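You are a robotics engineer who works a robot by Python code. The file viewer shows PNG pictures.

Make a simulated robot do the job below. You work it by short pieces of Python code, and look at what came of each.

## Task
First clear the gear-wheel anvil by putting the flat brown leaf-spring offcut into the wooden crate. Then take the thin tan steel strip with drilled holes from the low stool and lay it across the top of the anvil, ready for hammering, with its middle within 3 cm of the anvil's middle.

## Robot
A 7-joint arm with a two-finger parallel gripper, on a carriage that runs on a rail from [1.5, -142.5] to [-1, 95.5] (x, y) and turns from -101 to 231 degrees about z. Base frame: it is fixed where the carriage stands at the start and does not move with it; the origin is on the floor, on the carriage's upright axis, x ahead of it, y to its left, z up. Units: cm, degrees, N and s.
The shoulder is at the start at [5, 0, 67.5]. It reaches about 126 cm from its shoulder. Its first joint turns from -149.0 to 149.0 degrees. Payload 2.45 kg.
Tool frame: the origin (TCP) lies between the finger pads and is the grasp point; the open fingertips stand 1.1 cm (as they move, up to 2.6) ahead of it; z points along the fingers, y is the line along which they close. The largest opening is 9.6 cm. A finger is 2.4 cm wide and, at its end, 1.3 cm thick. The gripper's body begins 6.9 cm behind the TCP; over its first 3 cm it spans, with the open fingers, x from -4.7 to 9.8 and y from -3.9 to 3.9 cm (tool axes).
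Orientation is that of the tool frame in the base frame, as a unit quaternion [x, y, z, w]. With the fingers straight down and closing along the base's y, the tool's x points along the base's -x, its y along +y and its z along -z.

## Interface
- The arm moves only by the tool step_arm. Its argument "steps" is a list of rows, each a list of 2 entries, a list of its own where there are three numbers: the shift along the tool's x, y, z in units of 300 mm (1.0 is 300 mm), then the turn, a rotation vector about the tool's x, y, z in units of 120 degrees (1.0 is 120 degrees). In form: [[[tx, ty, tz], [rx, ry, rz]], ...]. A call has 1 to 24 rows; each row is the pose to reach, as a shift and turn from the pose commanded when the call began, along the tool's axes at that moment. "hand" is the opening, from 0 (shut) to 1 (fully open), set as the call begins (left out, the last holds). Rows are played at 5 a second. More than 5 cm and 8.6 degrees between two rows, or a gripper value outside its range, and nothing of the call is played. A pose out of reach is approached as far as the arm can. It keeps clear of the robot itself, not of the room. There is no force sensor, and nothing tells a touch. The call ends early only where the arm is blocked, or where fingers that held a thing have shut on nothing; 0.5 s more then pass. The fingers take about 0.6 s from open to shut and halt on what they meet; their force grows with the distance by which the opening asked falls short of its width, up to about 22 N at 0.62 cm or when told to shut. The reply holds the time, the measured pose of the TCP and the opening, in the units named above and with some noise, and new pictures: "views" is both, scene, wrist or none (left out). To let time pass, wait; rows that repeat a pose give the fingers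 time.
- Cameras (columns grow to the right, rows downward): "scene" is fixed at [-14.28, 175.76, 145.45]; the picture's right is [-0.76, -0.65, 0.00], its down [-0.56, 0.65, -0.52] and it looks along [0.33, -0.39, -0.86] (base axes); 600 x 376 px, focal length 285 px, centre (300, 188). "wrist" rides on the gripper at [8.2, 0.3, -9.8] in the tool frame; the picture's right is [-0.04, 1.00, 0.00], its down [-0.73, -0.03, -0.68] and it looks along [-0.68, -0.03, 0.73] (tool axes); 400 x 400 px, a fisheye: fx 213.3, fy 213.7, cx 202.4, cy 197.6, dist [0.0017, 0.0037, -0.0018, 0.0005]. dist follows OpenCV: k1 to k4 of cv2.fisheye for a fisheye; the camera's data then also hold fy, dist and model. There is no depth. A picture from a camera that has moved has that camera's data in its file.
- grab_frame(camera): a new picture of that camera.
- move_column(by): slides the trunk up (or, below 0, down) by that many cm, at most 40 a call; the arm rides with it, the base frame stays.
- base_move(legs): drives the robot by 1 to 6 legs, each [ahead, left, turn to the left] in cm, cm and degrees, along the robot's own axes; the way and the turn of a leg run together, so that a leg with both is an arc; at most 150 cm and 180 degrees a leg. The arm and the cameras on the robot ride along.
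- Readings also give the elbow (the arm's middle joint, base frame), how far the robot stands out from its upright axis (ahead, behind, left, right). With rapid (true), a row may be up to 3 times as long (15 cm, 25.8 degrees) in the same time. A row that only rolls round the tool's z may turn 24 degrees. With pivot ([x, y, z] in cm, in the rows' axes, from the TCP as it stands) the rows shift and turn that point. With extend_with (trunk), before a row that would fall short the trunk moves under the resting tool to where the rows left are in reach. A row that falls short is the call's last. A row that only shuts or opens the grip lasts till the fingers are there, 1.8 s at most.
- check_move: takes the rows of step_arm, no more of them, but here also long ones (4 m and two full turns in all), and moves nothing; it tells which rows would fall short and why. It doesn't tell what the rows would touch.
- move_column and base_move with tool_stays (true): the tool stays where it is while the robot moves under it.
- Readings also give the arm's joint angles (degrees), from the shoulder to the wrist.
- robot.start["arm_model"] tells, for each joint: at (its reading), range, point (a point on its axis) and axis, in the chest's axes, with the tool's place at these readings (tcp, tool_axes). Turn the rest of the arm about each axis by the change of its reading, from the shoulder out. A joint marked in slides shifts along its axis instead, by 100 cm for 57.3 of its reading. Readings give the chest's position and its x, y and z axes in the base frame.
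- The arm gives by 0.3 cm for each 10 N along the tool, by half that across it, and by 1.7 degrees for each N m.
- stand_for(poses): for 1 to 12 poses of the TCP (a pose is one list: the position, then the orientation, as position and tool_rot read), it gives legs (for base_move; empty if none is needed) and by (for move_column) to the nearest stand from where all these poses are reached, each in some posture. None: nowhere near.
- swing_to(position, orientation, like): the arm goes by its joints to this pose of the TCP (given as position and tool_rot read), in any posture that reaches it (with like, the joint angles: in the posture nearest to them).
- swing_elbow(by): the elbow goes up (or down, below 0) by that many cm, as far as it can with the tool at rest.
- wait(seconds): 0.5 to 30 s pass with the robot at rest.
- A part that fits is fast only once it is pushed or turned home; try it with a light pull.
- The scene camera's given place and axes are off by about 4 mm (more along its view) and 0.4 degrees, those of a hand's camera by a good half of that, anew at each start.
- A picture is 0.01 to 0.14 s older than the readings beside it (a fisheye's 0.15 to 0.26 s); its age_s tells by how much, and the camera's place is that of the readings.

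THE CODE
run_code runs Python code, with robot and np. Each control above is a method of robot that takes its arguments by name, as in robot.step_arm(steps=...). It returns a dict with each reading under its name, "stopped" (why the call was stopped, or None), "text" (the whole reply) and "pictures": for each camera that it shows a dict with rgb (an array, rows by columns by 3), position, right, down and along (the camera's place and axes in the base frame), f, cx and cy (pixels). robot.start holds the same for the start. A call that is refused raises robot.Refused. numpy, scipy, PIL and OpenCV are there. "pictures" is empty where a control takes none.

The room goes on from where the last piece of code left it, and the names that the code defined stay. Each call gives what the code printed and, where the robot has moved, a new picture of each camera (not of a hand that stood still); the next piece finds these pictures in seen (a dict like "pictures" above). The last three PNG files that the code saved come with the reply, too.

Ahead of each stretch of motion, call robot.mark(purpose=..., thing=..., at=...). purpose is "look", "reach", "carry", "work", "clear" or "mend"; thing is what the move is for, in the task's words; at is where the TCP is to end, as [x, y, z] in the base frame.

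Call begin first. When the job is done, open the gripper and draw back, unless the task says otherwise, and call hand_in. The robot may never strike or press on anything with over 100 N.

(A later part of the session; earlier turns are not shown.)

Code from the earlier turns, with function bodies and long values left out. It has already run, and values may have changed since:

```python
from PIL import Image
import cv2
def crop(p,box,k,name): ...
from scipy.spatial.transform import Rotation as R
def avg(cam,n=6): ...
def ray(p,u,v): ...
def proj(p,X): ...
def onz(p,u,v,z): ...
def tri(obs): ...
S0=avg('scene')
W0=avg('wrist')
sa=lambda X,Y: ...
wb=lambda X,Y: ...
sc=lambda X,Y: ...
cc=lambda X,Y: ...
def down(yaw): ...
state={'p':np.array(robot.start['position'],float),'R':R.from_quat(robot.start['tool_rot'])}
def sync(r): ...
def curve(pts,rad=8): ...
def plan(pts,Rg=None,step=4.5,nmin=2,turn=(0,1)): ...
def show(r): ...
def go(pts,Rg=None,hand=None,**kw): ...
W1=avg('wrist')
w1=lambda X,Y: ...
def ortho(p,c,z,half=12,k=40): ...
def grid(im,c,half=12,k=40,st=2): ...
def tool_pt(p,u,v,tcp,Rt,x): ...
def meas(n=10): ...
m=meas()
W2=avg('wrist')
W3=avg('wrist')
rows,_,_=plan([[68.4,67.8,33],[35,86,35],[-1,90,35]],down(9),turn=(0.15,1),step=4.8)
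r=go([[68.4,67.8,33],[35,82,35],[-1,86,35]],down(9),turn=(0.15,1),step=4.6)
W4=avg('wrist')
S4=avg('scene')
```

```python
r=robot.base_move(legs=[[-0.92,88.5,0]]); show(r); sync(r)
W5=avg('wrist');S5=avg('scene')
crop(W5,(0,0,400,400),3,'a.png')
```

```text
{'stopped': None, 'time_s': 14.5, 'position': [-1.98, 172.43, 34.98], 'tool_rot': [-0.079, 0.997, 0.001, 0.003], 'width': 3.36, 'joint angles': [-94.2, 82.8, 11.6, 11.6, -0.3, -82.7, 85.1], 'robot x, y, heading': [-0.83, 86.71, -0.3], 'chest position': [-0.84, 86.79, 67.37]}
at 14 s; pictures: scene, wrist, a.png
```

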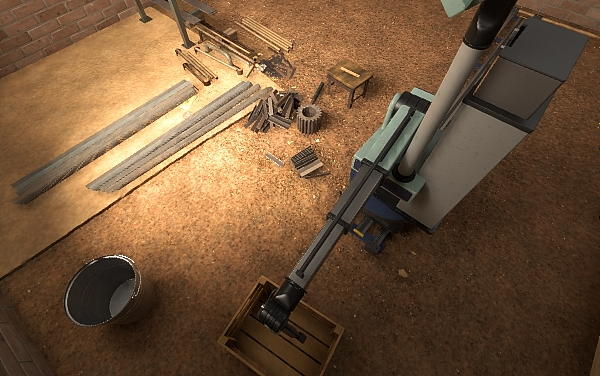

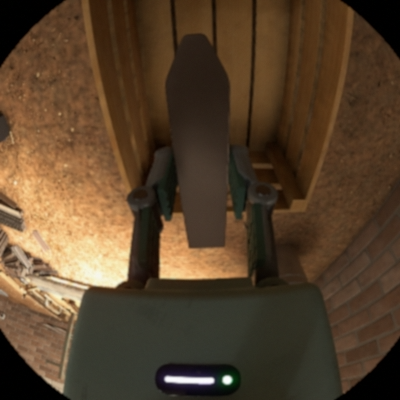

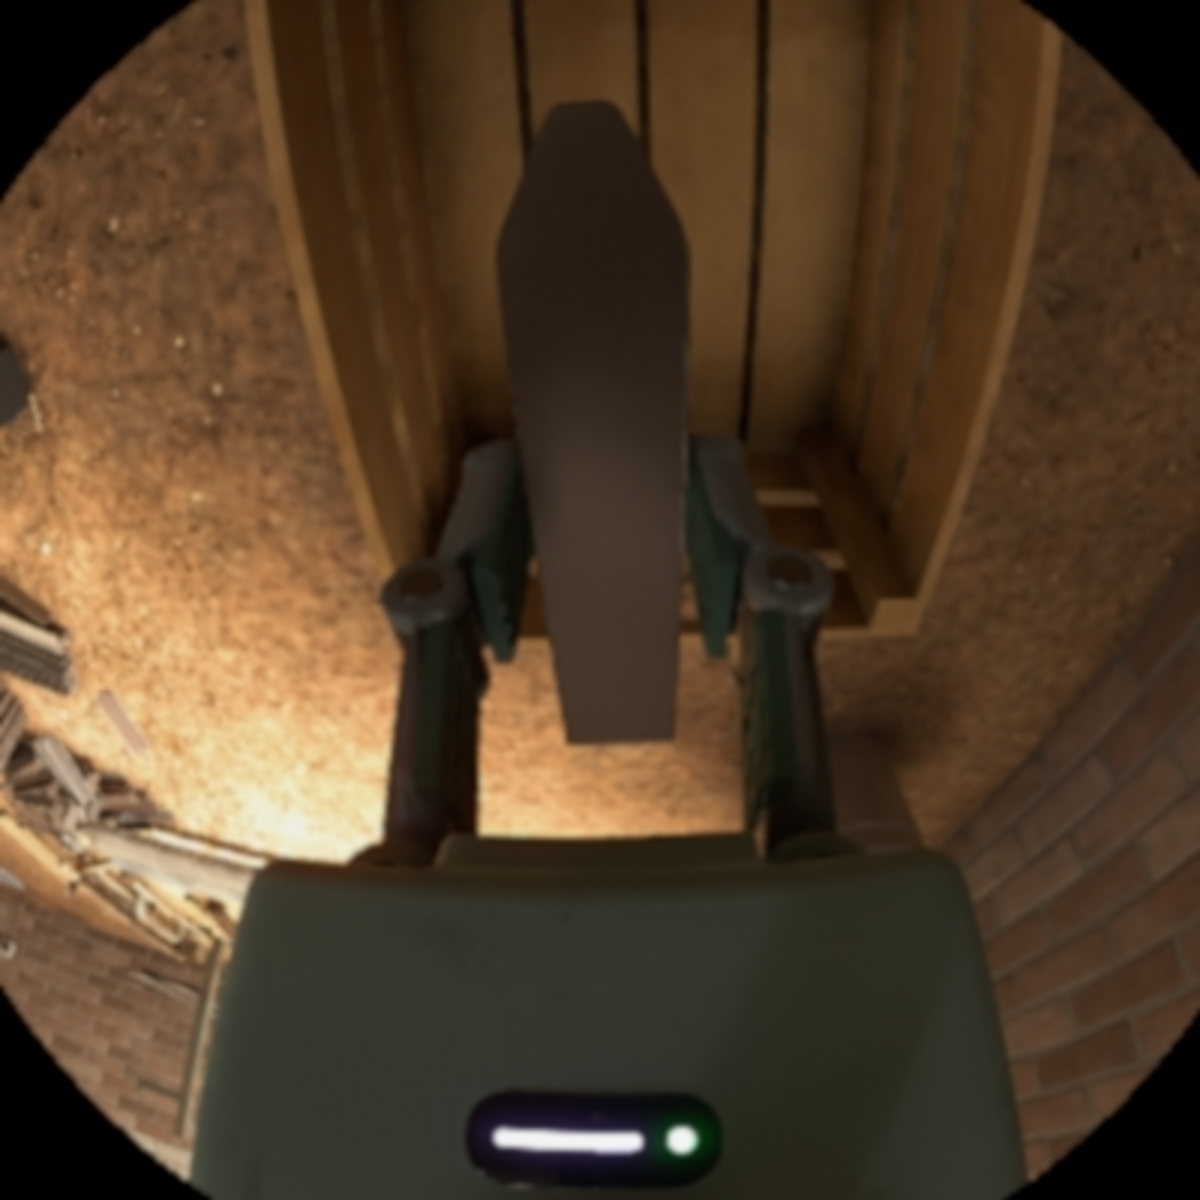

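```python
w5=lambda X,Y:(W5,X/3,Y/3)
print('rim corner',tri([w5(915,635),cc(163,550)]),'post in',tri([w5(878,600),cc(230,533)]),'post foot',tri([w5(795,450),cc(275,543)]))
for z in (0,1,2,3):
    print(z,'W',[onz(*o,z)[:2].round(2).tolist() for o in (w5(520,60),w5(643,60),w5(762,60),w5(747,420))])
    print('  S',[onz(*o,z)[:2].round(2).tolist() for o in (cc(415,300),cc(833,583),cc(360,385),cc(785,687),cc(302,478),cc(685,752))])
c=(-2,174)
Image.fromarray(np.hstack([grid((ortho(p,c,1.5,24,15)*1.8).clip(0,255).astype('u1'),c,24,15,4) for p in(S0,W5)])).save('a.png')
```

```text
rim corner (array([ 13.46, 192.42,  20.8 ]), [0.41, 0.41]) post in (array([ 11.05, 188.9 ,  20.62]), [0.28, 0.28]) post foot (array([ 11.93, 188.77,   2.83]), [0.09, 0.09])
0 W [[-13.2, 165.72], [-13.93, 173.34], [-15.41, 180.73], [11.45, 185.19]]
  S [[16.54, 169.98], [-21.12, 163.95], [15.38, 177.27], [-22.48, 171.43], [14.05, 184.75], [-19.51, 179.14]]
1 W [[-13.13, 165.85], [-13.85, 173.3], [-15.29, 180.53], [10.97, 184.88]]
  S [[16.33, 170.02], [-21.07, 164.03], [15.18, 177.26], [-22.42, 171.46], [13.86, 184.69], [-19.47, 179.12]]
2 W [[-13.07, 165.98], [-13.77, 173.26], [-15.17, 180.32], [10.48, 184.58]]
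  S [[16.12, 170.06], [-21.02, 164.11], [14.98, 177.25], [-22.37, 171.49], [13.66, 184.62], [-19.43, 179.09]]
3 W [[-13.0, 166.11], [-13.68, 173.22], [-15.06, 180.12], [10.0, 184.27]]
  S [[15.9, 170.1], [-20.98, 164.19], [14.77, 177.24], [-22.31, 171.52], [13.47, 184.56], [-19.4, 179.07]]
at 14 s; pictures: a.png
```

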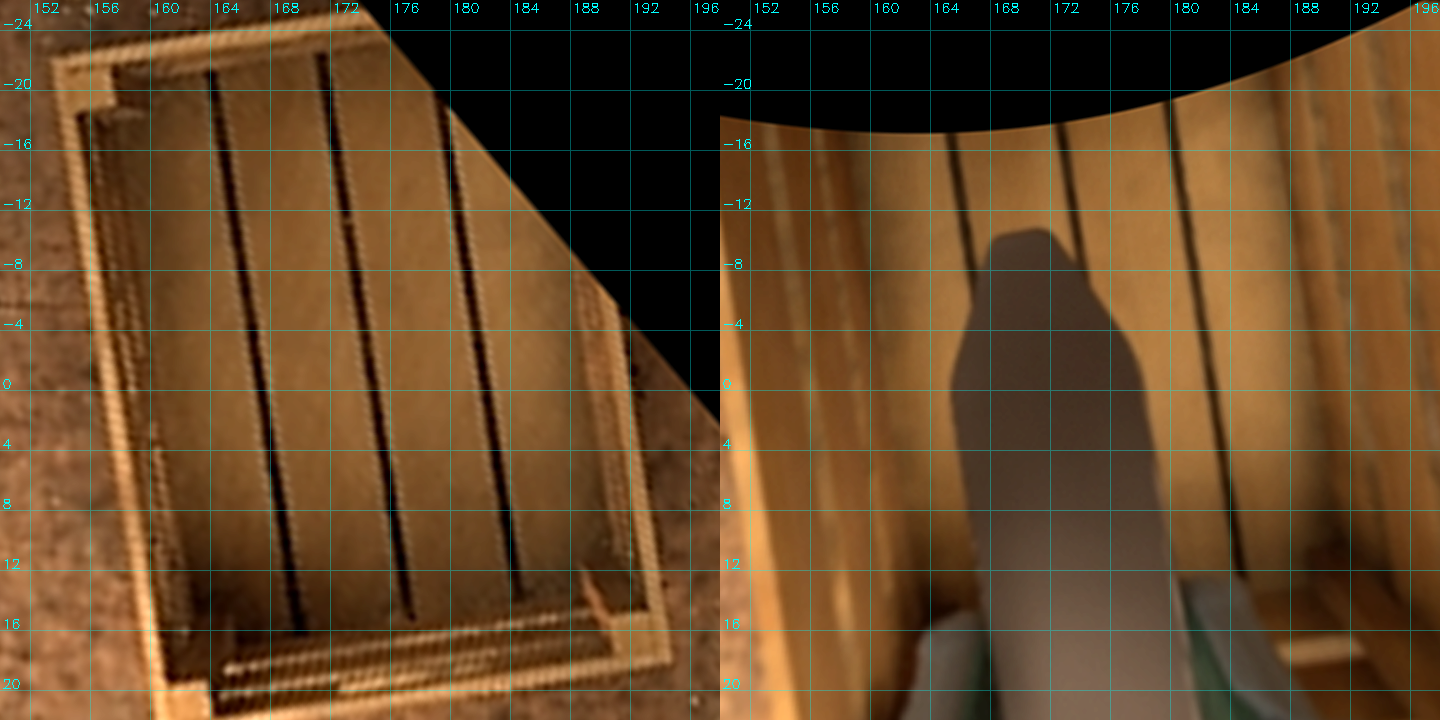

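```python
robot.mark(purpose='carry',thing='flat brown leaf-spring offcut',at=[-2,174.4,4.3])
r=go([[-2,174.3,22],[-2,174.4,8]],down(9),step=4)
W6=avg('wrist')
Image.fromarray(np.hstack([grid((ortho(p,c,1.5,16,22)*1.6).clip(0,255).astype('u1'),c,16,22,2) for p in(W5,W6)])).save('a.png')
```

```text
{'stopped': None, 'time_s': 16.9, 'position': [-2.14, 174.34, 10.92], 'tool_rot': [-0.079, 0.997, 0.0, 0.0], 'width': 3.36, 'joint angles': [-94.1, 68.3, 13.9, 13.9, 0.0, -68.3, 85.0], 'robot x, y, heading': [-0.82, 86.66, -0.3], 'chest position': [-0.86, 86.74, 67.48]}
at 17 s; pictures: scene, wrist, a.png
```

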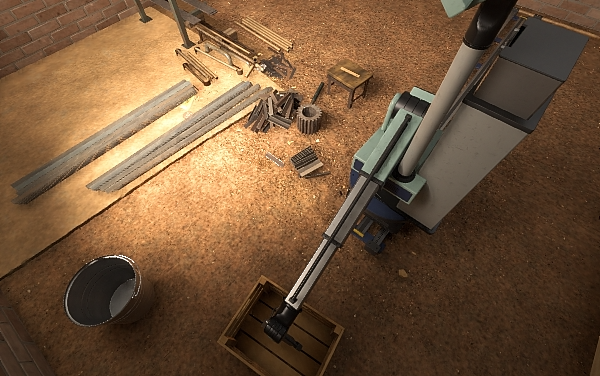

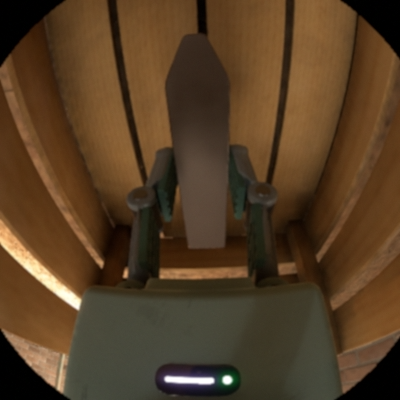

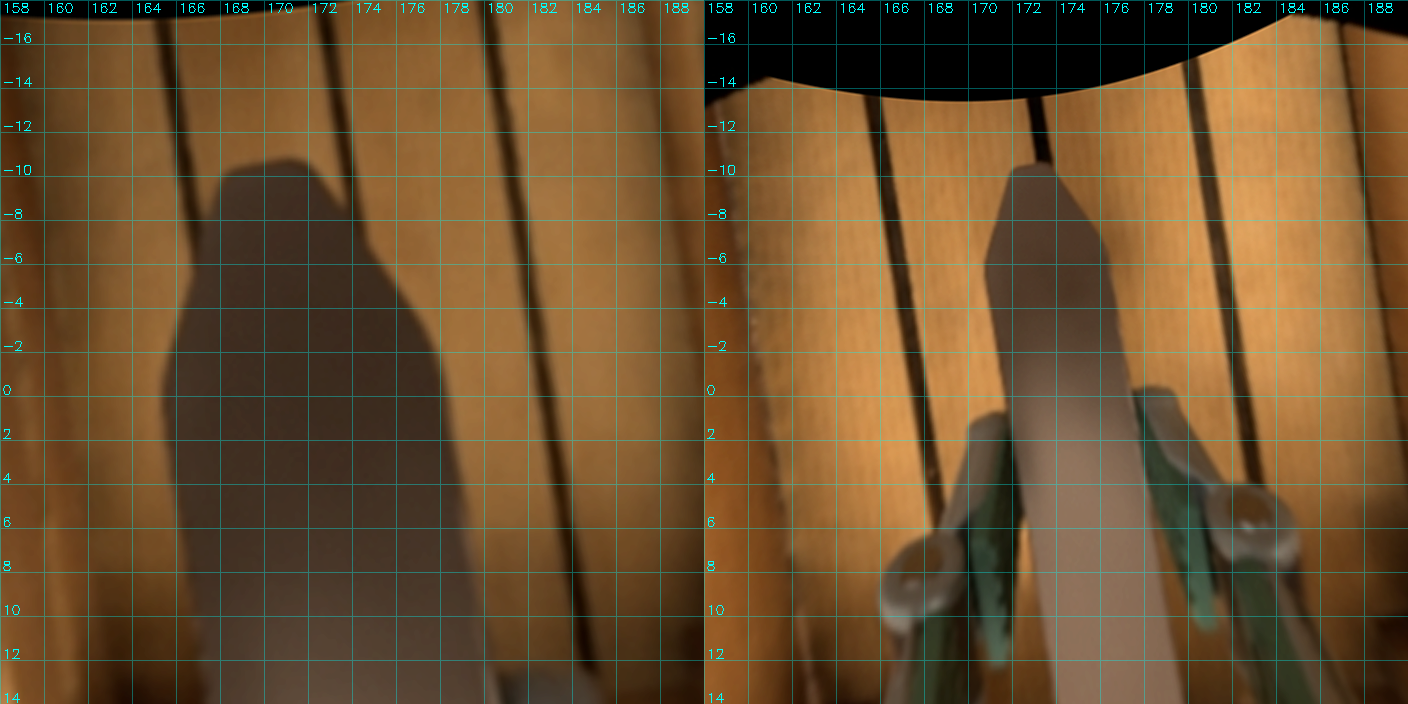

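```python
print(r['text'])
print(W6['position'], seen['wrist']['position'])
g=robot.grab_frame(camera='wrist'); print(g['text'])
print(robot.check_move(steps=[[[0,0,k/30],[0,0,0]] for k in (1,2,3,4,5,6,7)])['text'])
S6=avg('scene')
im=Image.fromarray((S6['rgb']*1.8).clip(0,255).astype('u1')).crop((200,230,380,376)); im.resize((1080,876),Image.BICUBIC).save('a.png')
```

```text
time_s: 16.9
position: [-2.14, 174.34, 10.92]
tool_rot: [-0.079, 0.997, 0.0, 0.0]
width: 3.36
joint angles: [-94.1, 68.3, 13.9, 13.9, 0.0, -68.3, 85.0]
elbow: [-1.33, 165.06, 36.27]
out of reach, approached as far as the arm can: row 9 (row 9: the arm would meet the robot's body; short by 2.1 cm and 0.0 degrees)
joints allow a turn about the tool's z of: [80.0, -250.0]
trunk travel left (down, up): [-18.0, 53.0]
robot x, y, heading: [-0.82, 86.66, -0.3]
stands out: [21.9, 26.7, 91.6, 250.3]
chest position: [-0.86, 86.74, 67.48]
chest axes: [[1.0, -0.0001, 0.0], [0.0001, 1.0, -0.0002], [0.0, 0.0002, 1.0]]
[-10.25 173.53  20.53] [-10.25 173.53  20.53]
taken
would fall short: row 1, 2, 3, 4, 5, 6, 7 (row 1: the arm would meet the robot's body; short by 0.6 cm and 0.0 degrees; the last pose is in reach with the trunk moved by -10.0 cm; with extend_with the robot looks for a place from which the rows are in reach)
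at 17 s; pictures: scene, wrist, a.png
```

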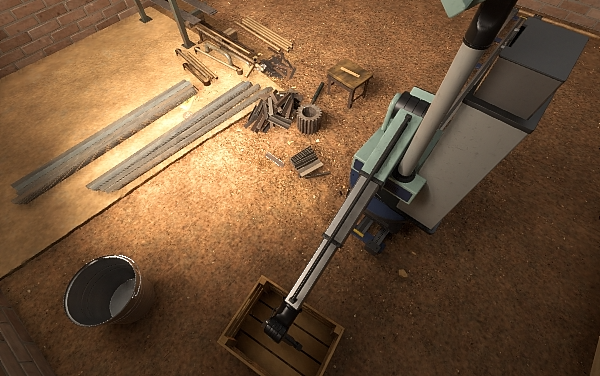

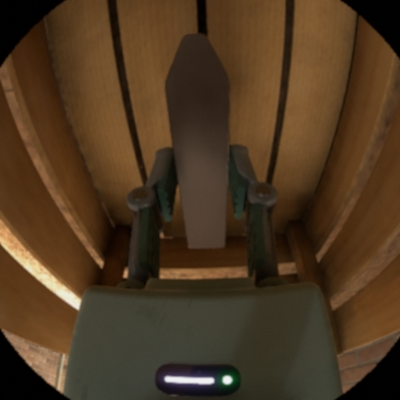

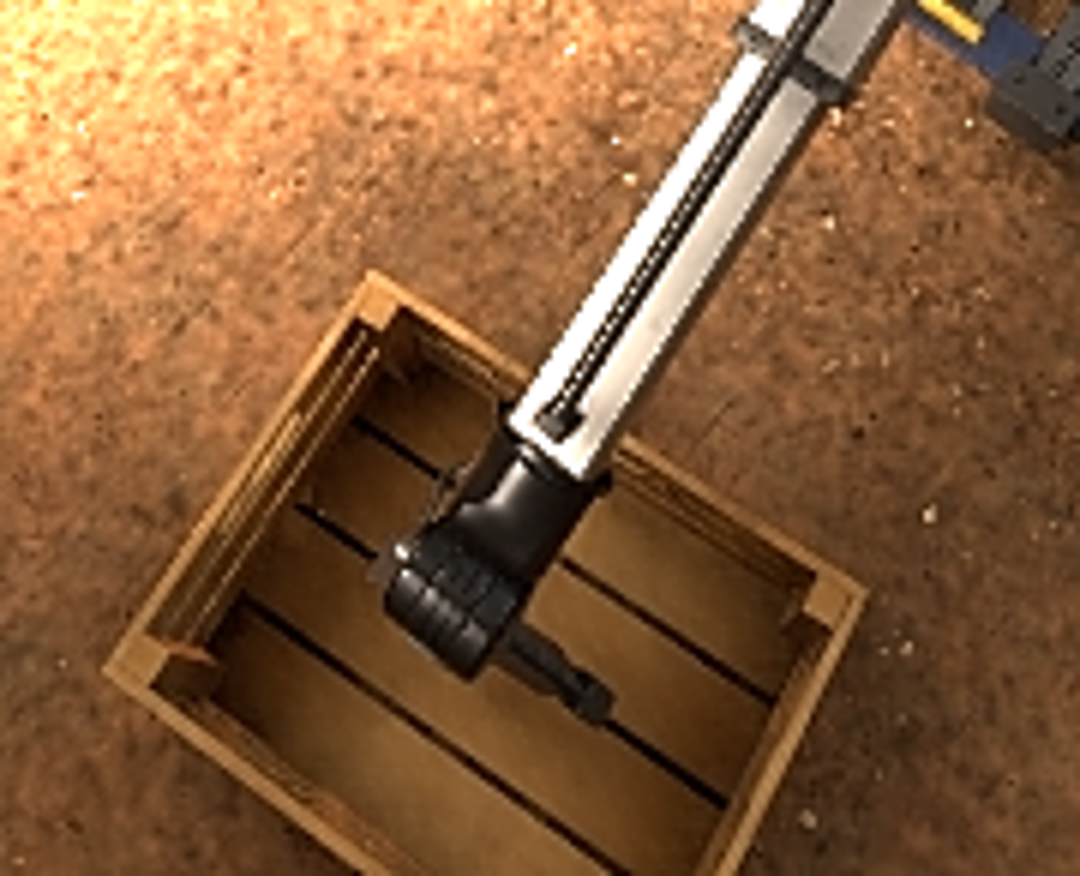

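```python
def gap_y(p,x,y0,z):
    ys=np.arange(y0-1.2,y0+1.2,0.02); uv=proj(p,np.c_[np.full(len(ys),x),ys,np.full(len(ys),z)])-.5
    v=cv2.remap(p['rgb'][...,0].astype('f4'),uv[:,0][None].astype('f4'),uv[:,1][None].astype('f4'),cv2.INTER_CUBIC)[0]
    bg=np.linspace(v[:10].mean(),v[-10:].mean(),len(v)); w=np.clip(1-v/bg-0.15,0,None)
    return (w*ys).sum()/w.sum()
for z in (0.5,1,1.5,2):
    print(z,[np.round(np.mean([gap_y(p,x,180.75+.16*(x+12),z)-gap_y(p,x,166+.16*(x+12),z) for x in np.arange(-13,-10,.3)]),3) for p in (W5,W6)])
```

```text
0.5 [np.float64(15.14), np.float64(15.462)]
1 [np.float64(14.973), np.float64(15.079)]
1.5 [np.float64(14.804), np.float64(14.692)]
2 [np.float64(14.632), np.float64(14.306)]
at 17 s; pictures: none, as the robot has not moved
```

```python
def go(pts,Rg=None,hand=None,**kw):
    rows,pg,Rg=plan(pts,Rg,**kw)
    ck=robot.check_move(steps=rows)['text']
    if 'every row' not in ck: raise ValueError(ck)
    a=dict(steps=rows)
    if hand is not None: a['hand']=hand
    r=robot.step_arm(**a); show(r)
    if r['stopped'] or 'out of reach' in r['text']: sync(r); print(r['text'])
    else: state['p']=pg; state['R']=Rg
    return r
robot.mark(purpose='carry',thing='flat brown leaf-spring offcut',at=[-2.1,174.3,4.0])
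r=robot.move_column(by=-6.9); print(r['text']); sync(r)
```

```text
time_s: 18.3
position: [-2.17, 174.25, 4.15]
tool_rot: [-0.079, 0.997, -0.001, -0.002]
width: 3.36
joint angles: [-94.0, 68.2, 13.9, 13.9, 0.2, -68.3, 84.9]
elbow: [-1.39, 164.95, 29.31]
trunk travel left (down, up): [-11.1, 59.9]
robot x, y, heading: [-0.82, 86.66, -0.3]
stands out: [21.8, 26.7, 91.6, 250.3]
chest position: [-0.9, 86.61, 60.91]
chest axes: [[1.0, -0.0001, 0.0], [0.0001, 1.0, -0.0001], [0.0, 0.0001, 1.0]]
at 18 s; pictures: scene, wrist
```

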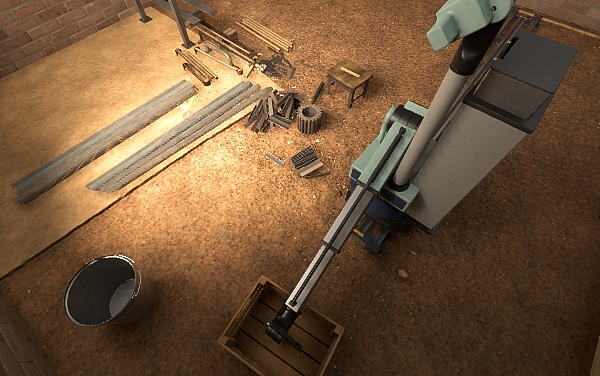

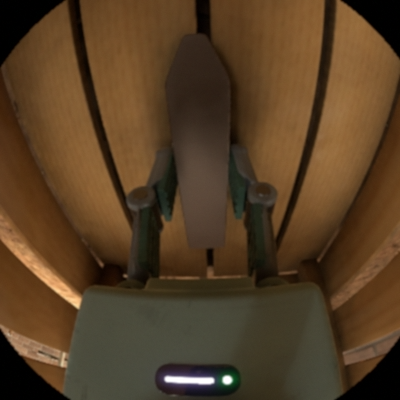

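```python
robot.mark(purpose='clear',thing='flat brown leaf-spring offcut',at=[-2.1,174.3,32])
r=robot.step_arm(steps=[[[0,0,0],[0,0,0]]],hand=0.48); show(r); sync(r)
W7=avg('wrist')
crop(W7,(80,20,320,280),4,'a.png')
for z in (0.5,1,1.5,2):
    print(z,[np.round(np.mean([gap_y(p,x,180.7+.16*(x+12),z)-gap_y(p,x,165.9+.16*(x+12),z) for x in np.arange(-11,-9,.3)]),3) for p in (W5,W6,W7)])
# stool from the pictures so far
s4=lambda X,Y:(S4,270+X/8,40+Y/8)
print('stool corner',tri([s4(826,272),(W0,127/3,60+449/3)]))
print('bore seen by scene',onz(*s4(313,574),12.95))
for z in (18,19,20,21): print(z,onz(*s4(570,220),z).round(1),onz(*s4(716,290),z).round(1))
```

```text
{'stopped': None, 'time_s': 18.8, 'position': [-2.17, 174.25, 4.13], 'tool_rot': [-0.079, 0.997, -0.001, -0.002], 'width': 4.65, 'joint angles': [-94.0, 68.2, 13.9, 13.9, 0.2, -68.3, 84.9], 'robot x, y, heading': [-0.82, 86.66, -0.3], 'chest position': [-0.9, 86.61, 60.94]}
0.5 [np.float64(15.121), np.float64(15.463), np.float64(15.875)]
1 [np.float64(14.955), np.float64(15.078), np.float64(15.305)]
1.5 [np.float64(14.786), np.float64(14.691), np.float64(14.709)]
2 [np.float64(14.616), np.float64(14.305), np.float64(14.111)]
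stool corner (array([57.4 , 13.55, 16.3 ]), [0.34, 0.34])
bore seen by scene [70.31056996 67.5495481  12.95      ]
18 [77.4 23.8 18. ] [62.4 23.3 18. ]
19 [76.7 25.  19. ] [61.8 24.5 19. ]
20 [76.  26.2 20. ] [61.2 25.7 20. ]
21 [75.3 27.4 21. ] [60.6 26.9 21. ]
at 19 s; pictures: scene, wrist, a.png
```

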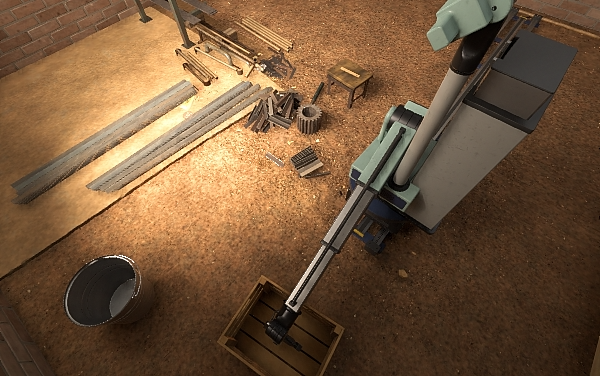

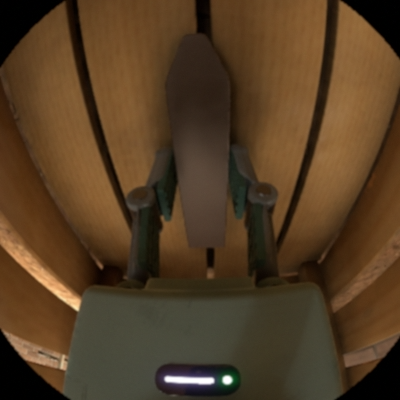

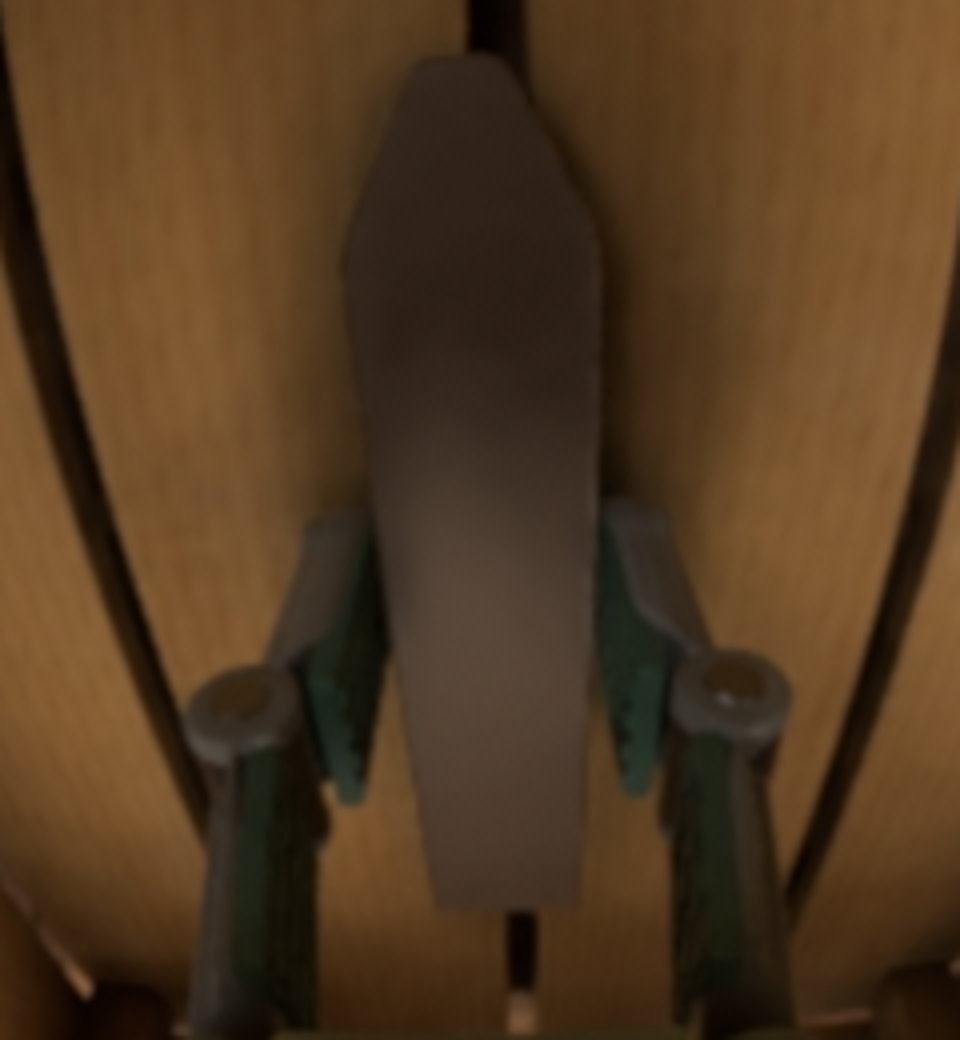

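```python
robot.mark(purpose='clear',thing='flat brown leaf-spring offcut',at=[51,123,34])
r=go([[-2.1,174.3,36],[51,123,34]],down(4),turn=(0.3,1),step=4.9)
S8=avg('scene')
im=Image.fromarray((S8['rgb']*1.8).clip(0,255).astype('u1')).crop((200,250,380,376)); im.resize((900,630),Image.BICUBIC).save('a.png')
crop(W1,(0,140,70,260),8,'b.png')
crop(W4,(0,210,100,310),10,'c.png')
```

```text
{'stopped': None, 'time_s': 24.8, 'position': [50.82, 122.89, 33.97], 'tool_rot': [-0.036, 0.999, 0.003, 0.002], 'width': 4.59, 'joint angles': [-37.7, 84.9, 3.8, 3.8, 0.2, -84.6, 33.7], 'robot x, y, heading': [-0.82, 86.66, -0.3], 'chest position': [-0.9, 86.61, 60.93]}
at 25 s; pictures: scene, wrist, a.png, b.png, c.png
```

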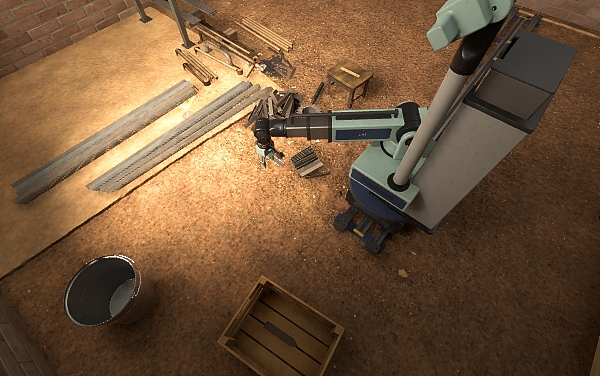

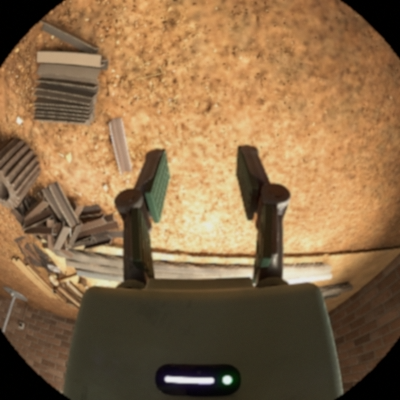

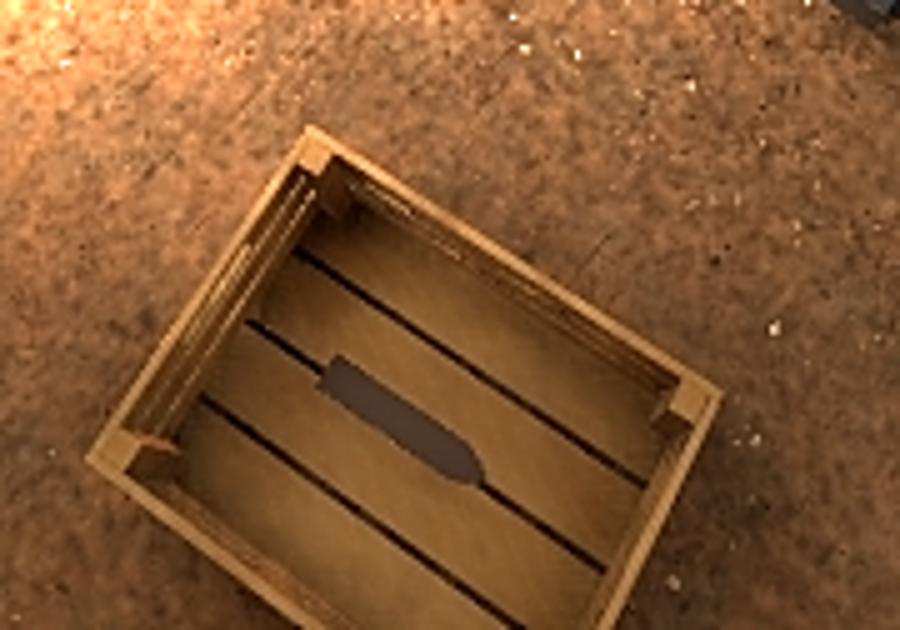

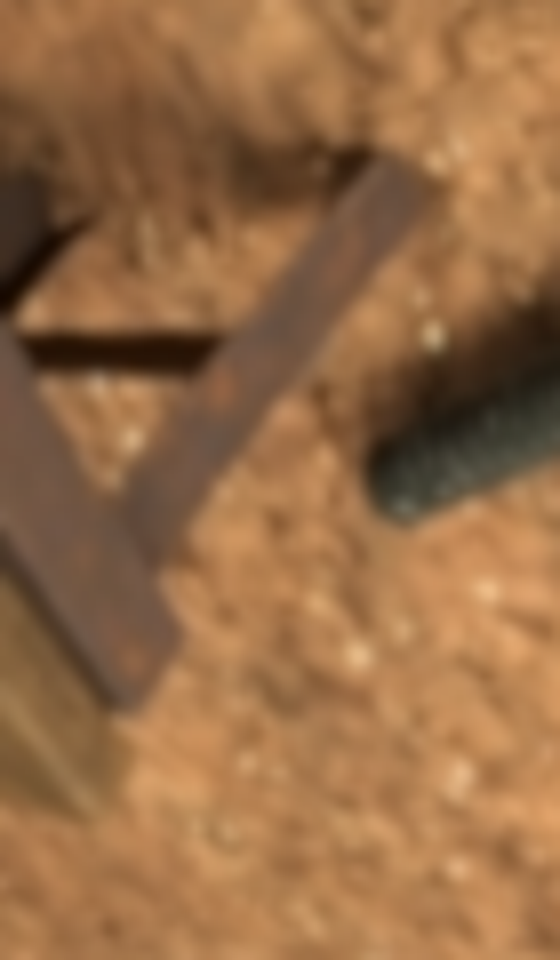

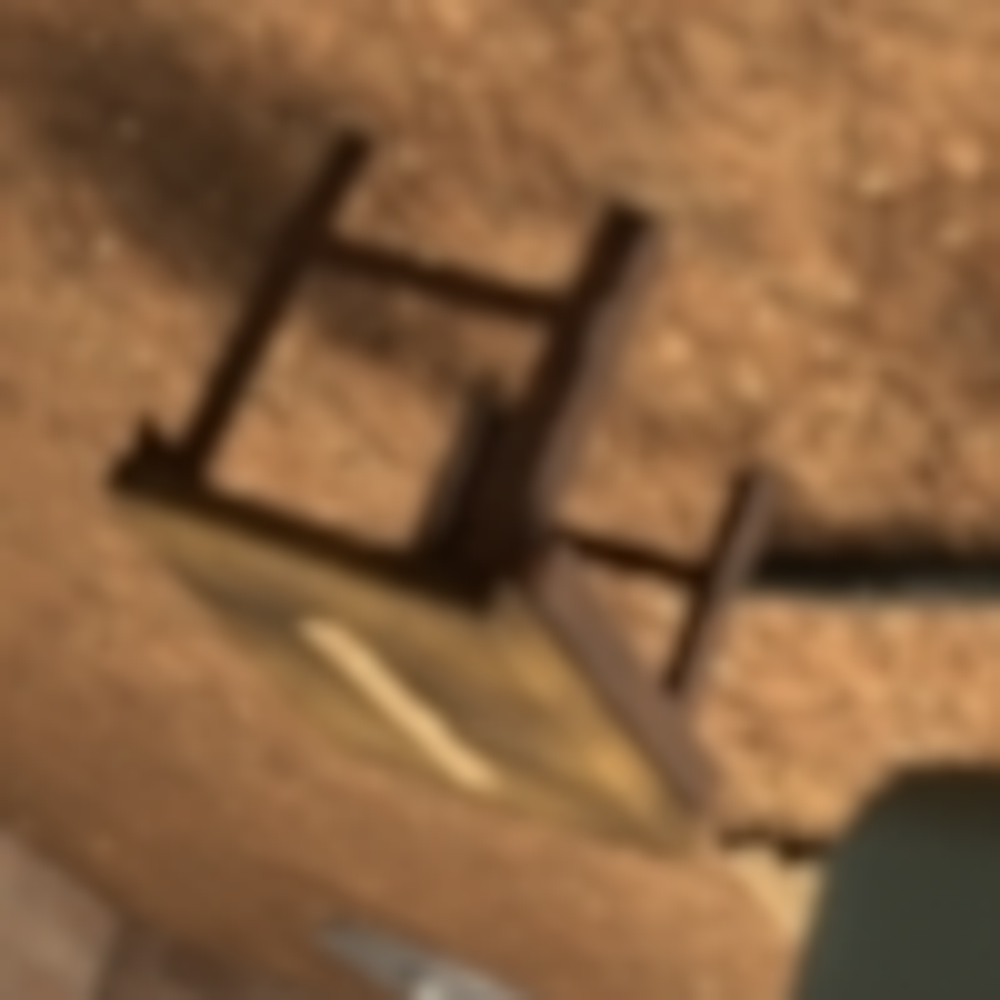

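```python
# correct the scene camera's aim with the known bore centre
d0=ray(*s4(313,574)); d1=np.array([68.4,67.8,12.95])-S4['position']; d1/=np.linalg.norm(d1)
Rc=R.from_rotvec(np.cross(d0,d1)); Sc=dict(S4)
for k in('right','down','along'): Sc[k]=Rc.apply(S4[k])
s4c=lambda X,Y:(Sc,270+X/8,40+Y/8)
w4=lambda X,Y:(W4,X/10,210+Y/10)
print(tri([s4c(826,272),(W0,127/3,60+449/3),w4(105,495)]))
print(tri([s4c(455,243),(W1,92/8,140+815/8),w4(680,860)]))
print(tri([s4c(570,220),w4(490,787)]),tri([s4c(716,290),w4(313,625)]))
for z in (17,18,19): print(z,onz(*s4c(570,220),z).round(1),onz(*s4c(716,290),z).round(1))
```

```text
(array([53.11, 19.58, 20.5 ]), [0.48, 0.24, 0.25])
(array([79.53, 35.61, 19.95]), [0.1, 0.09, 0.02])
(array([72.97, 28.59, 21.09]), [0.37, 0.37]) (array([58.54, 27.8 , 21.03]), [0.27, 0.27])
17 [75.9 23.2 17. ] [60.9 22.6 17. ]
18 [75.2 24.4 18. ] [60.3 23.8 18. ]
19 [74.5 25.6 19. ] [59.7 25.  19. ]
at 25 s; pictures: none, as the robot has not moved
```

```python
robot.mark(purpose='reach',thing='thin tan steel strip with drilled holes',at=[66.2,27.5,23])
r=go([[64.5,27.6,31]],down(2.5),step=4.9)
W9=avg('wrist')
crop(W9,(60,20,340,280),4,'a.png')
print(W9['position'],W9['age_s'])
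```

```text
{'stopped': None, 'time_s': 29.9, 'position': [64.3, 27.58, 30.68], 'tool_rot': [-0.023, 1.0, 0.003, 0.002], 'width': 4.59, 'joint angles': [44.6, 84.2, 11.2, 11.2, 0.4, -84.2, -47.3], 'robot x, y, heading': [-0.82, 86.66, -0.3], 'chest position': [-0.9, 86.61, 60.93]}
[56.12 27.37 40.21] 0.207
at 30 s; pictures: scene, wrist, a.png
```

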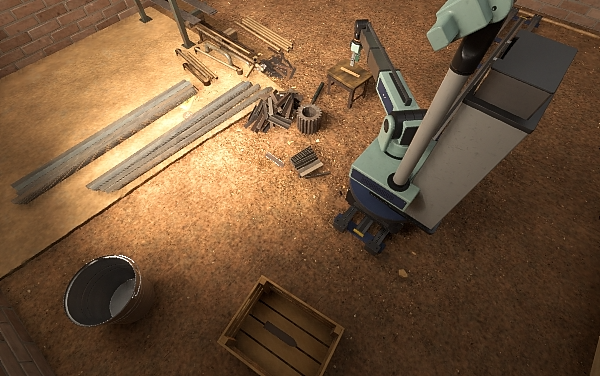

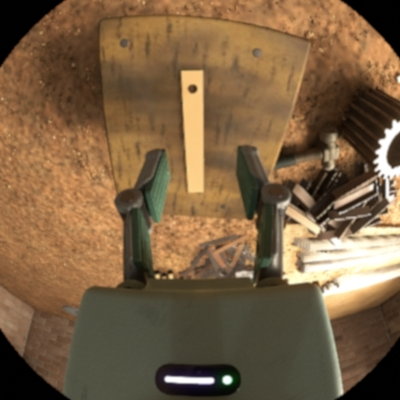

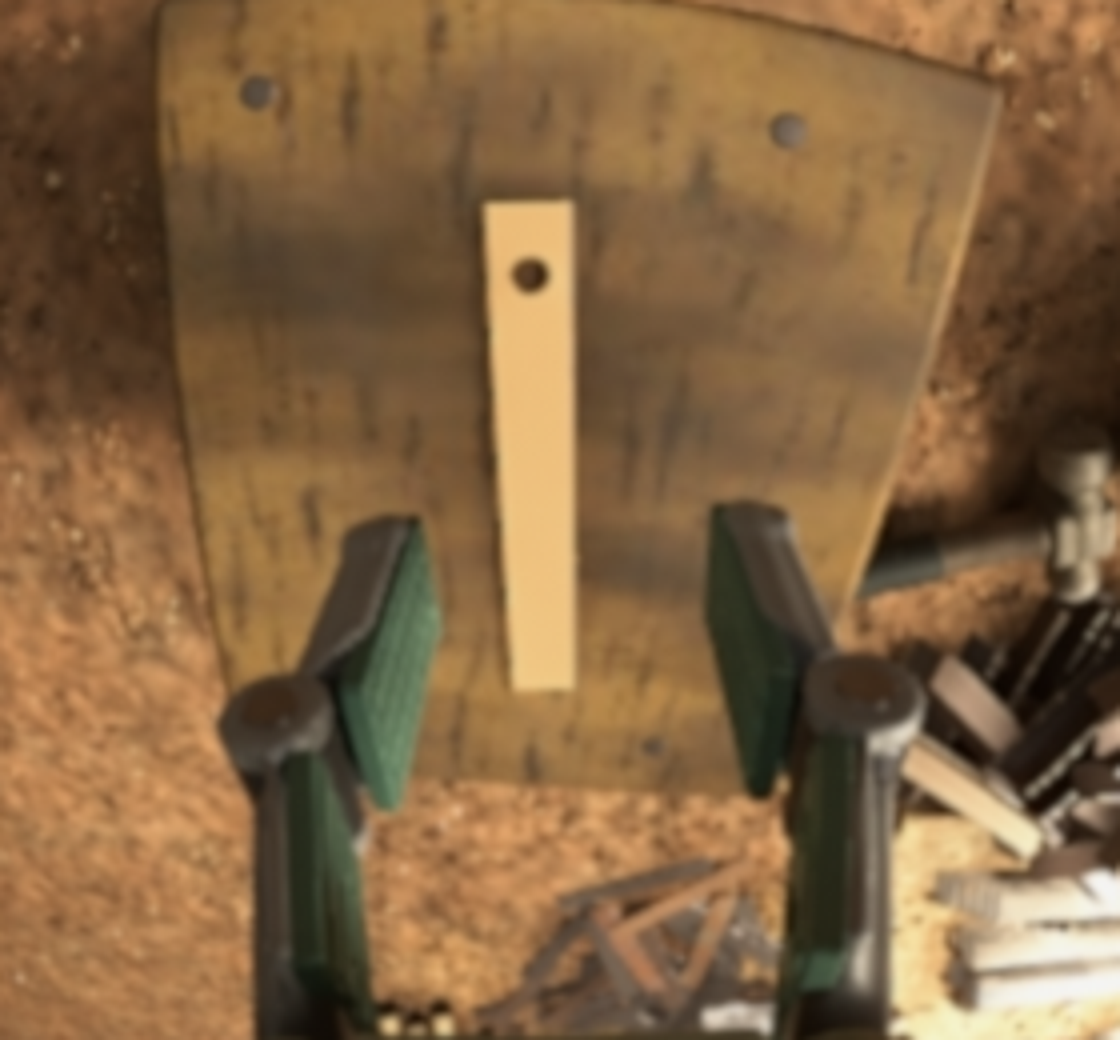

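```python
w9=lambda X,Y:(W9,60+X/4,20+Y/4)
print(tri([s4c(570,220),w4(490,787),w9(543,690)]),tri([s4c(716,290),w4(313,625),w9(528,201)]))
print(tri([s4c(668,388),w4(485,610),w9(1000,88)]))
for z in (20,20.5,21):
    P=np.array([onz(*w9(*q),z) for q in ((484,203),(573,200),(512,690),(574,690))])
    a,b=P[:2].mean(0),P[2:].mean(0); print(z,P.mean(0).round(2),np.linalg.norm(b-a).round(2),np.degrees(np.arctan2(b[1]-a[1],b[0]-a[0])).round(1),np.linalg.norm(P[0]-P[1]).round(2),np.linalg.norm(P[2]-P[3]).round(2))
Rt=R.from_quat(r['tool_rot'])
print(Rt.inv().apply(W9['position']-r['position']))
print(r['text'])
```

```text
(array([73.95, 27.29, 20.34]), [0.41, 0.82, 0.49]) (array([59.19, 26.87, 20.52]), [0.35, 0.51, 0.26])
(array([55.49, 37.89, 19.4 ]), [0.23, 0.11, 0.26])
20 [66.66 26.7  20.  ] 14.79 0.8 2.01 1.97
20.5 [66.4  26.72 20.5 ] 14.43 0.8 1.96 1.92
21 [66.14 26.74 21.  ] 14.06 0.8 1.91 1.87
[ 8.14152331  0.22267285 -9.56260503]
time_s: 29.9
position: [64.3, 27.58, 30.68]
tool_rot: [-0.023, 1.0, 0.003, 0.002]
width: 4.59
joint angles: [44.6, 84.2, 11.2, 11.2, 0.4, -84.2, -47.3]
elbow: [57.12, 34.32, 53.18]
joints allow a turn about the tool's z of: [220.0, -120.0]
trunk travel left (down, up): [-11.1, 59.9]
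robot x, y, heading: [-0.82, 86.66, -0.3]
stands out: [70.4, 26.7, 30.6, 250.3]
chest position: [-0.9, 86.61, 60.93]
chest axes: [[1.0, -0.0001, 0.0], [0.0001, 1.0, 0.0], [0.0, 0.0, 1.0]]
at 30 s; pictures: none, as the robot has not moved
```

```python
CAM=np.array([8.2,0.3,-9.8])
def camR(p): return R.from_matrix(np.c_[p['right'],p['down'],p['along']])
qs=[(W0,[0,1,-.001,-.001]),(W1,[0,1,-.001,-.001]),(W4,[-0.079,0.997,0.001,0.003]),(W6,[-0.079,0.997,0,0]),(W7,[-0.079,0.997,-.001,-.002]),(W9,[-0.023,1.0,0.003,0.002])]
Rs=R.concatenate([R.from_quat(q).inv()*camR(p) for p,q in qs]); Rtc=Rs.mean()
print((Rtc.inv()*Rs).as_rotvec(degrees=True).round(2))
def tcp_of(p):
    Rt=camR(p)*Rtc.inv(); return p['position']-Rt.apply(CAM),Rt
state['p'],state['R']=tcp_of(W9); print(state['p'],state['R'].as_quat())
r=go([[66.5,26.7,25.2]],down(0.8),hand=0.38,step=2.5)
W10=avg('wrist')
crop(W10,(60,20,340,280),4,'a.png')
print(tcp_of(W10)[0],tcp_of(W10)[1].as_quat())
```

```text
[[ 0.02  0.11  0.17]
 [-0.04 -0.01  0.02]
 [ 0.03 -0.07 -0.04]
 [ 0.03 -0.05 -0.1 ]
 [-0.1  -0.09  0.05]
 [ 0.06  0.11 -0.1 ]]
[64.35315069 27.52985368 30.43453701] [ 0.02424936 -0.99969989 -0.0031275  -0.00151937]
{'stopped': None, 'time_s': 31.1, 'position': [66.43, 26.68, 25.57], 'tool_rot': [-0.004, 1.0, -0.002, 0.0], 'width': 3.59, 'joint angles': [43.9, 81.0, 11.9, 11.9, -0.1, -80.8, -44.4], 'robot x, y, heading': [-0.82, 86.66, -0.3], 'chest position': [-0.9, 86.61, 60.93]}
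[66.40831045 26.81510068 25.43785044] [ 3.65979405e-03 -9.99991698e-01  1.78112939e-03  1.93527005e-04]
at 31 s; pictures: scene, wrist, a.png
```

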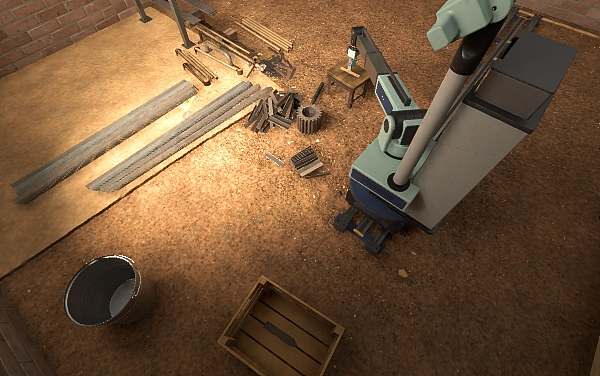

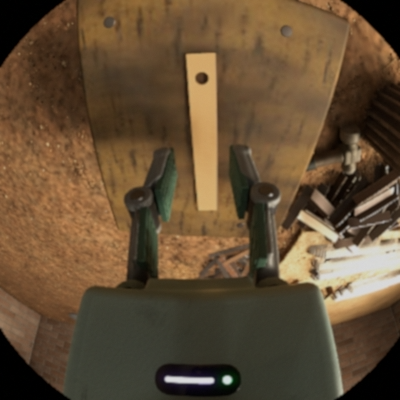

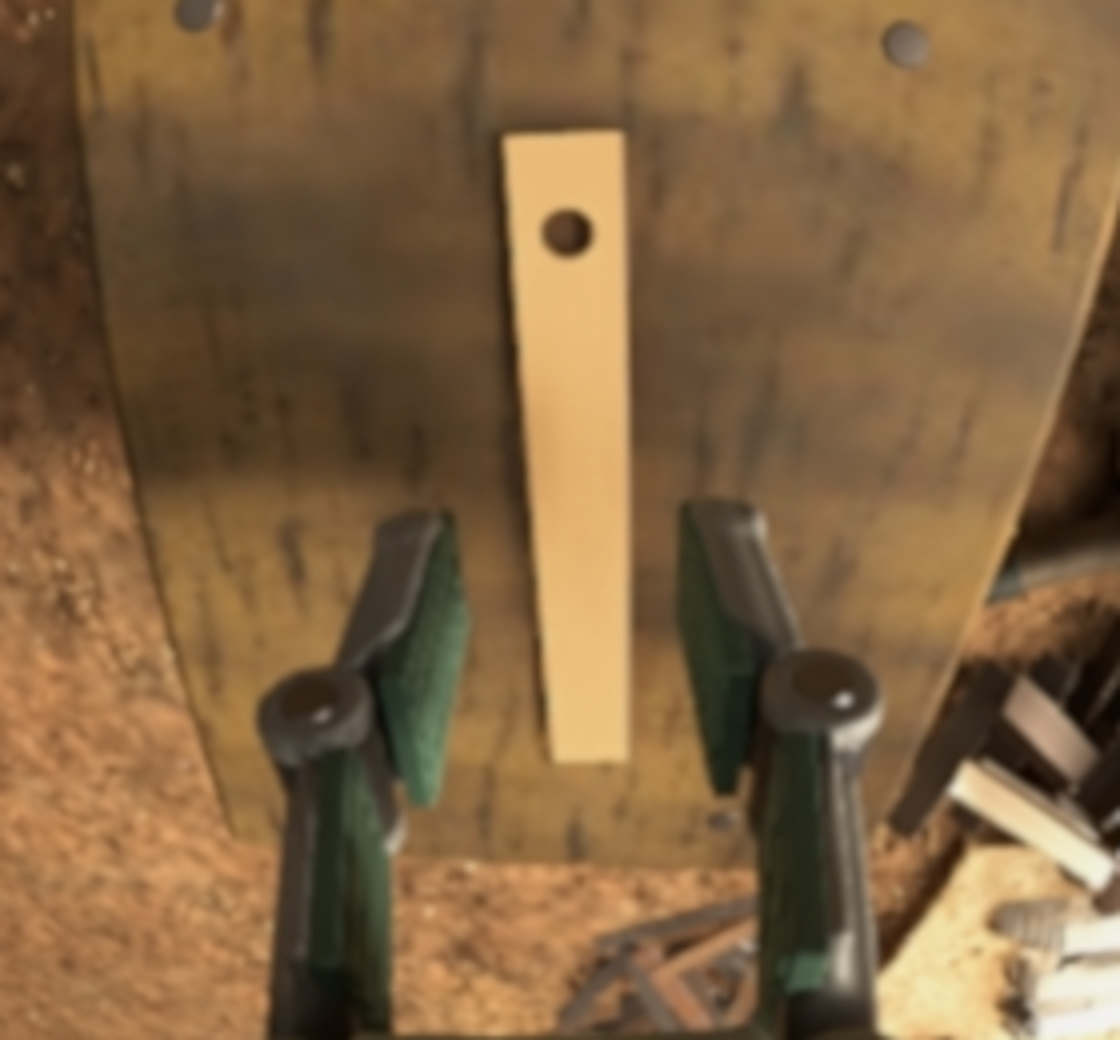

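```python
w10=lambda X,Y:(W10,60+X/4,20+Y/4)
for n,a,b in [('c1',(484,203),(503,135)),('c2',(573,200),(624,129)),('c3',(512,690),(552,762)),('c4',(574,690),(628,761)),('hole',(530,275),(568,232)),('nail',(788,131),(906,45)),('nail',(258,91),(198,9)),('nail',(653,747),(721,821))]:
    print(n,tri([w9(*a),w10(*b)]))
def flow(pa,pb,pts,z,half=1.6,k=20):
    out=[]
    for c in pts:
        A=cv2.cvtColor(ortho(pa,c,z,half,k),cv2.COLOR_RGB2GRAY).astype('f4');B=cv2.cvtColor(ortho(pb,c,z,half+.7,k),cv2.COLOR_RGB2GRAY).astype('f4')
        f=lambda I:cv2.GaussianBlur(I,(0,0),1.5)-cv2.GaussianBlur(I,(0,0),8)
        M=cv2.matchTemplate(f(B),f(A),cv2.TM_CCOEFF_NORMED); i,j=np.unravel_index(M.argmax(),M.shape)
        if not(0<i<M.shape[0]-1 and 0<j<M.shape[1]-1) or M.max()<.75: continue
        sp=lambda a,b,c:.5*(a-c)/(a-2*b+c)
        d=np.array([i+sp(*M[i-1:i+2,j]),j+sp(*M[i,j-1:j+2])])/k-.7
        ua=proj(pa,[*c,z])[0]; ub=proj(pb,[*(np.array(c)+d),z])[0]
        out.append((c,d,M.max(),tri([(pa,*ua),(pb,*ub)])))
    return out
def simfit(F):
    a=np.array([complex(*f[0]) for f in F]); b=a+np.array([complex(*f[1]) for f in F])
    s=np.vdot(a-a.mean(),b-b.mean())/np.vdot(a-a.mean(),a-a.mean()); return round(abs(s),4),np.round(np.degrees(np.angle(s)),2),np.round(b.mean()-a.mean(),3)
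pts=[(x,y) for x in (57,60,63,66) for y in (21,23.5,30,33,35.5)]
for f in flow(W9,W10,pts,20): print(f[0],f[1].round(2),round(f[2],2),f[3])
for z in (19.5,20,20.5): print(z,simfit(flow(W9,W10,pts,z)),simfit(flow(W9,W10,[(60,26.6),(73.6,26.8)],z+.3,half=1.3)))
```

```text
c1 (array([59.25, 25.78, 20.39]), [0.15, 0.15])
c2 (array([59.1 , 27.71, 21.28]), [0.14, 0.14])
c3 (array([73.58, 25.98, 20.52]), [0.12, 0.12])
c4 (array([73.14, 27.87, 20.99]), [0.1, 0.1])
hole (array([60.69, 26.81, 21.85]), [0.14, 0.14])
nail (array([57.33, 32.27, 20.85]), [0.13, 0.13])
nail (array([56.06, 20.21, 18.63]), [0.13, 0.13])
nail (array([75.85, 30.46, 20.71]), [0.08, 0.08])
(57, 21) [0.04 0.34] 0.96 (array([57.  , 20.71, 18.69]), [0.14, 0.14])
(57, 23.5) [0.19 0.31] 0.78 (array([57.07, 23.22, 17.84]), [0.13, 0.13])
(57, 33) [0.14 0.27] 0.81 (array([57.08, 32.95, 20.52]), [0.14, 0.14])
(57, 35.5) [0.13 0.25] 0.88 (array([57.07, 35.36, 20.55]), [0.12, 0.12])
(60, 21) [0.03 0.31] 0.87 (array([60.37, 20.37, 17.73]), [0.1, 0.1])
(60, 30) [0.06 0.28] 0.9 (array([59.78, 29.87, 21.61]), [0.11, 0.11])
(60, 33) [0.08 0.28] 0.94 (array([59.83, 32.67, 21.36]), [0.1, 0.1])
(60, 35.5) [0.05 0.23] 0.82 (array([59.87, 35.14, 20.98]), [0.07, 0.07])
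(63, 21) [0.   0.28] 0.92 (array([64.19, 19.88, 16.37]), [0.05, 0.05])
(63, 30) [0.04 0.26] 0.94 (array([62.06, 29.64, 22.91]), [0.06, 0.06])
(63, 33) [0.08 0.26] 0.94 (array([62.44, 32.51, 21.8 ]), [0.06, 0.06])
(66, 21) [-0.01  0.26] 0.87 (array([67.86, 19.83, 16.28]), [0.04, 0.04])
(66, 35.5) [0.13 0.16] 0.87 (array([65.56, 35.1 , 21.  ]), [0.05, 0.05])
19.5 (np.float64(1.0035), np.float64(-0.38), np.complex128(0.052+0.301j)) (np.float64(1.006), np.float64(-0.27), np.complex128(0.045+0.272j))
20 (np.float64(0.9946), np.float64(-0.3), np.complex128(0.074+0.269j)) (np.float64(0.9974), np.float64(-0.27), np.complex128(0.034+0.264j))
20.5 (np.float64(0.9845), np.float64(-0.21), np.complex128(0.091+0.243j)) (np.float64(0.9879), np.float64(-0.25), np.complex128(0.018+0.256j))
at 31 s; pictures: none, as the robot has not moved
```

```python
r=robot.wait(seconds=0.5); show(r)
W11=avg('wrist'); print(tcp_of(W11)[0],tcp_of(W11)[1].as_quat())
print('10->11',simfit(flow(W10,W11,pts,20)))
for z in (19.5,20,20.5): print(z,simfit(flow(W9,W11,pts,z)),simfit(flow(W9,W11,[(60,26.6),(73.6,26.8)],z+.4,half=1.3)))
crop(W11,(140,130,270,230),8,'a.png')
crop(W11,(260,0,400,260),4,'b.png')
crop(W0,(30,150,160,290),8,'c.png')
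```

```text
{'stopped': None, 'time_s': 31.6, 'position': [66.41, 26.69, 25.56], 'tool_rot': [-0.004, 1.0, -0.002, 0.001], 'width': 3.59, 'joint angles': [43.9, 81.0, 11.9, 11.9, -0.1, -80.8, -44.4], 'robot x, y, heading': [-0.82, 86.66, -0.3], 'chest position': [-0.9, 86.61, 60.93]}
[66.39205143 26.83296305 25.43104072] [ 3.55680998e-03 -9.99992046e-01  1.80499971e-03  5.10983870e-08]
10->11 (np.float64(1.0124), np.float64(0.17), np.complex128(0.024+0.005j))
19.5 (np.float64(1.0154), np.float64(-0.03), np.complex128(0.034+0.315j)) (np.float64(1.0176), np.float64(-0.03), np.complex128(0.125+0.28j))
20 (np.float64(1.0067), np.float64(0.01), np.complex128(0.057+0.287j)) (np.float64(1.0077), np.float64(-0.04), np.complex128(0.107+0.273j))
20.5 (np.float64(0.9981), np.float64(-0.08), np.complex128(0.085+0.253j)) (np.float64(0.9979), np.float64(-0.02), np.complex128(0.089+0.265j))
at 32 s; pictures: scene, wrist, a.png, b.png, c.png
```

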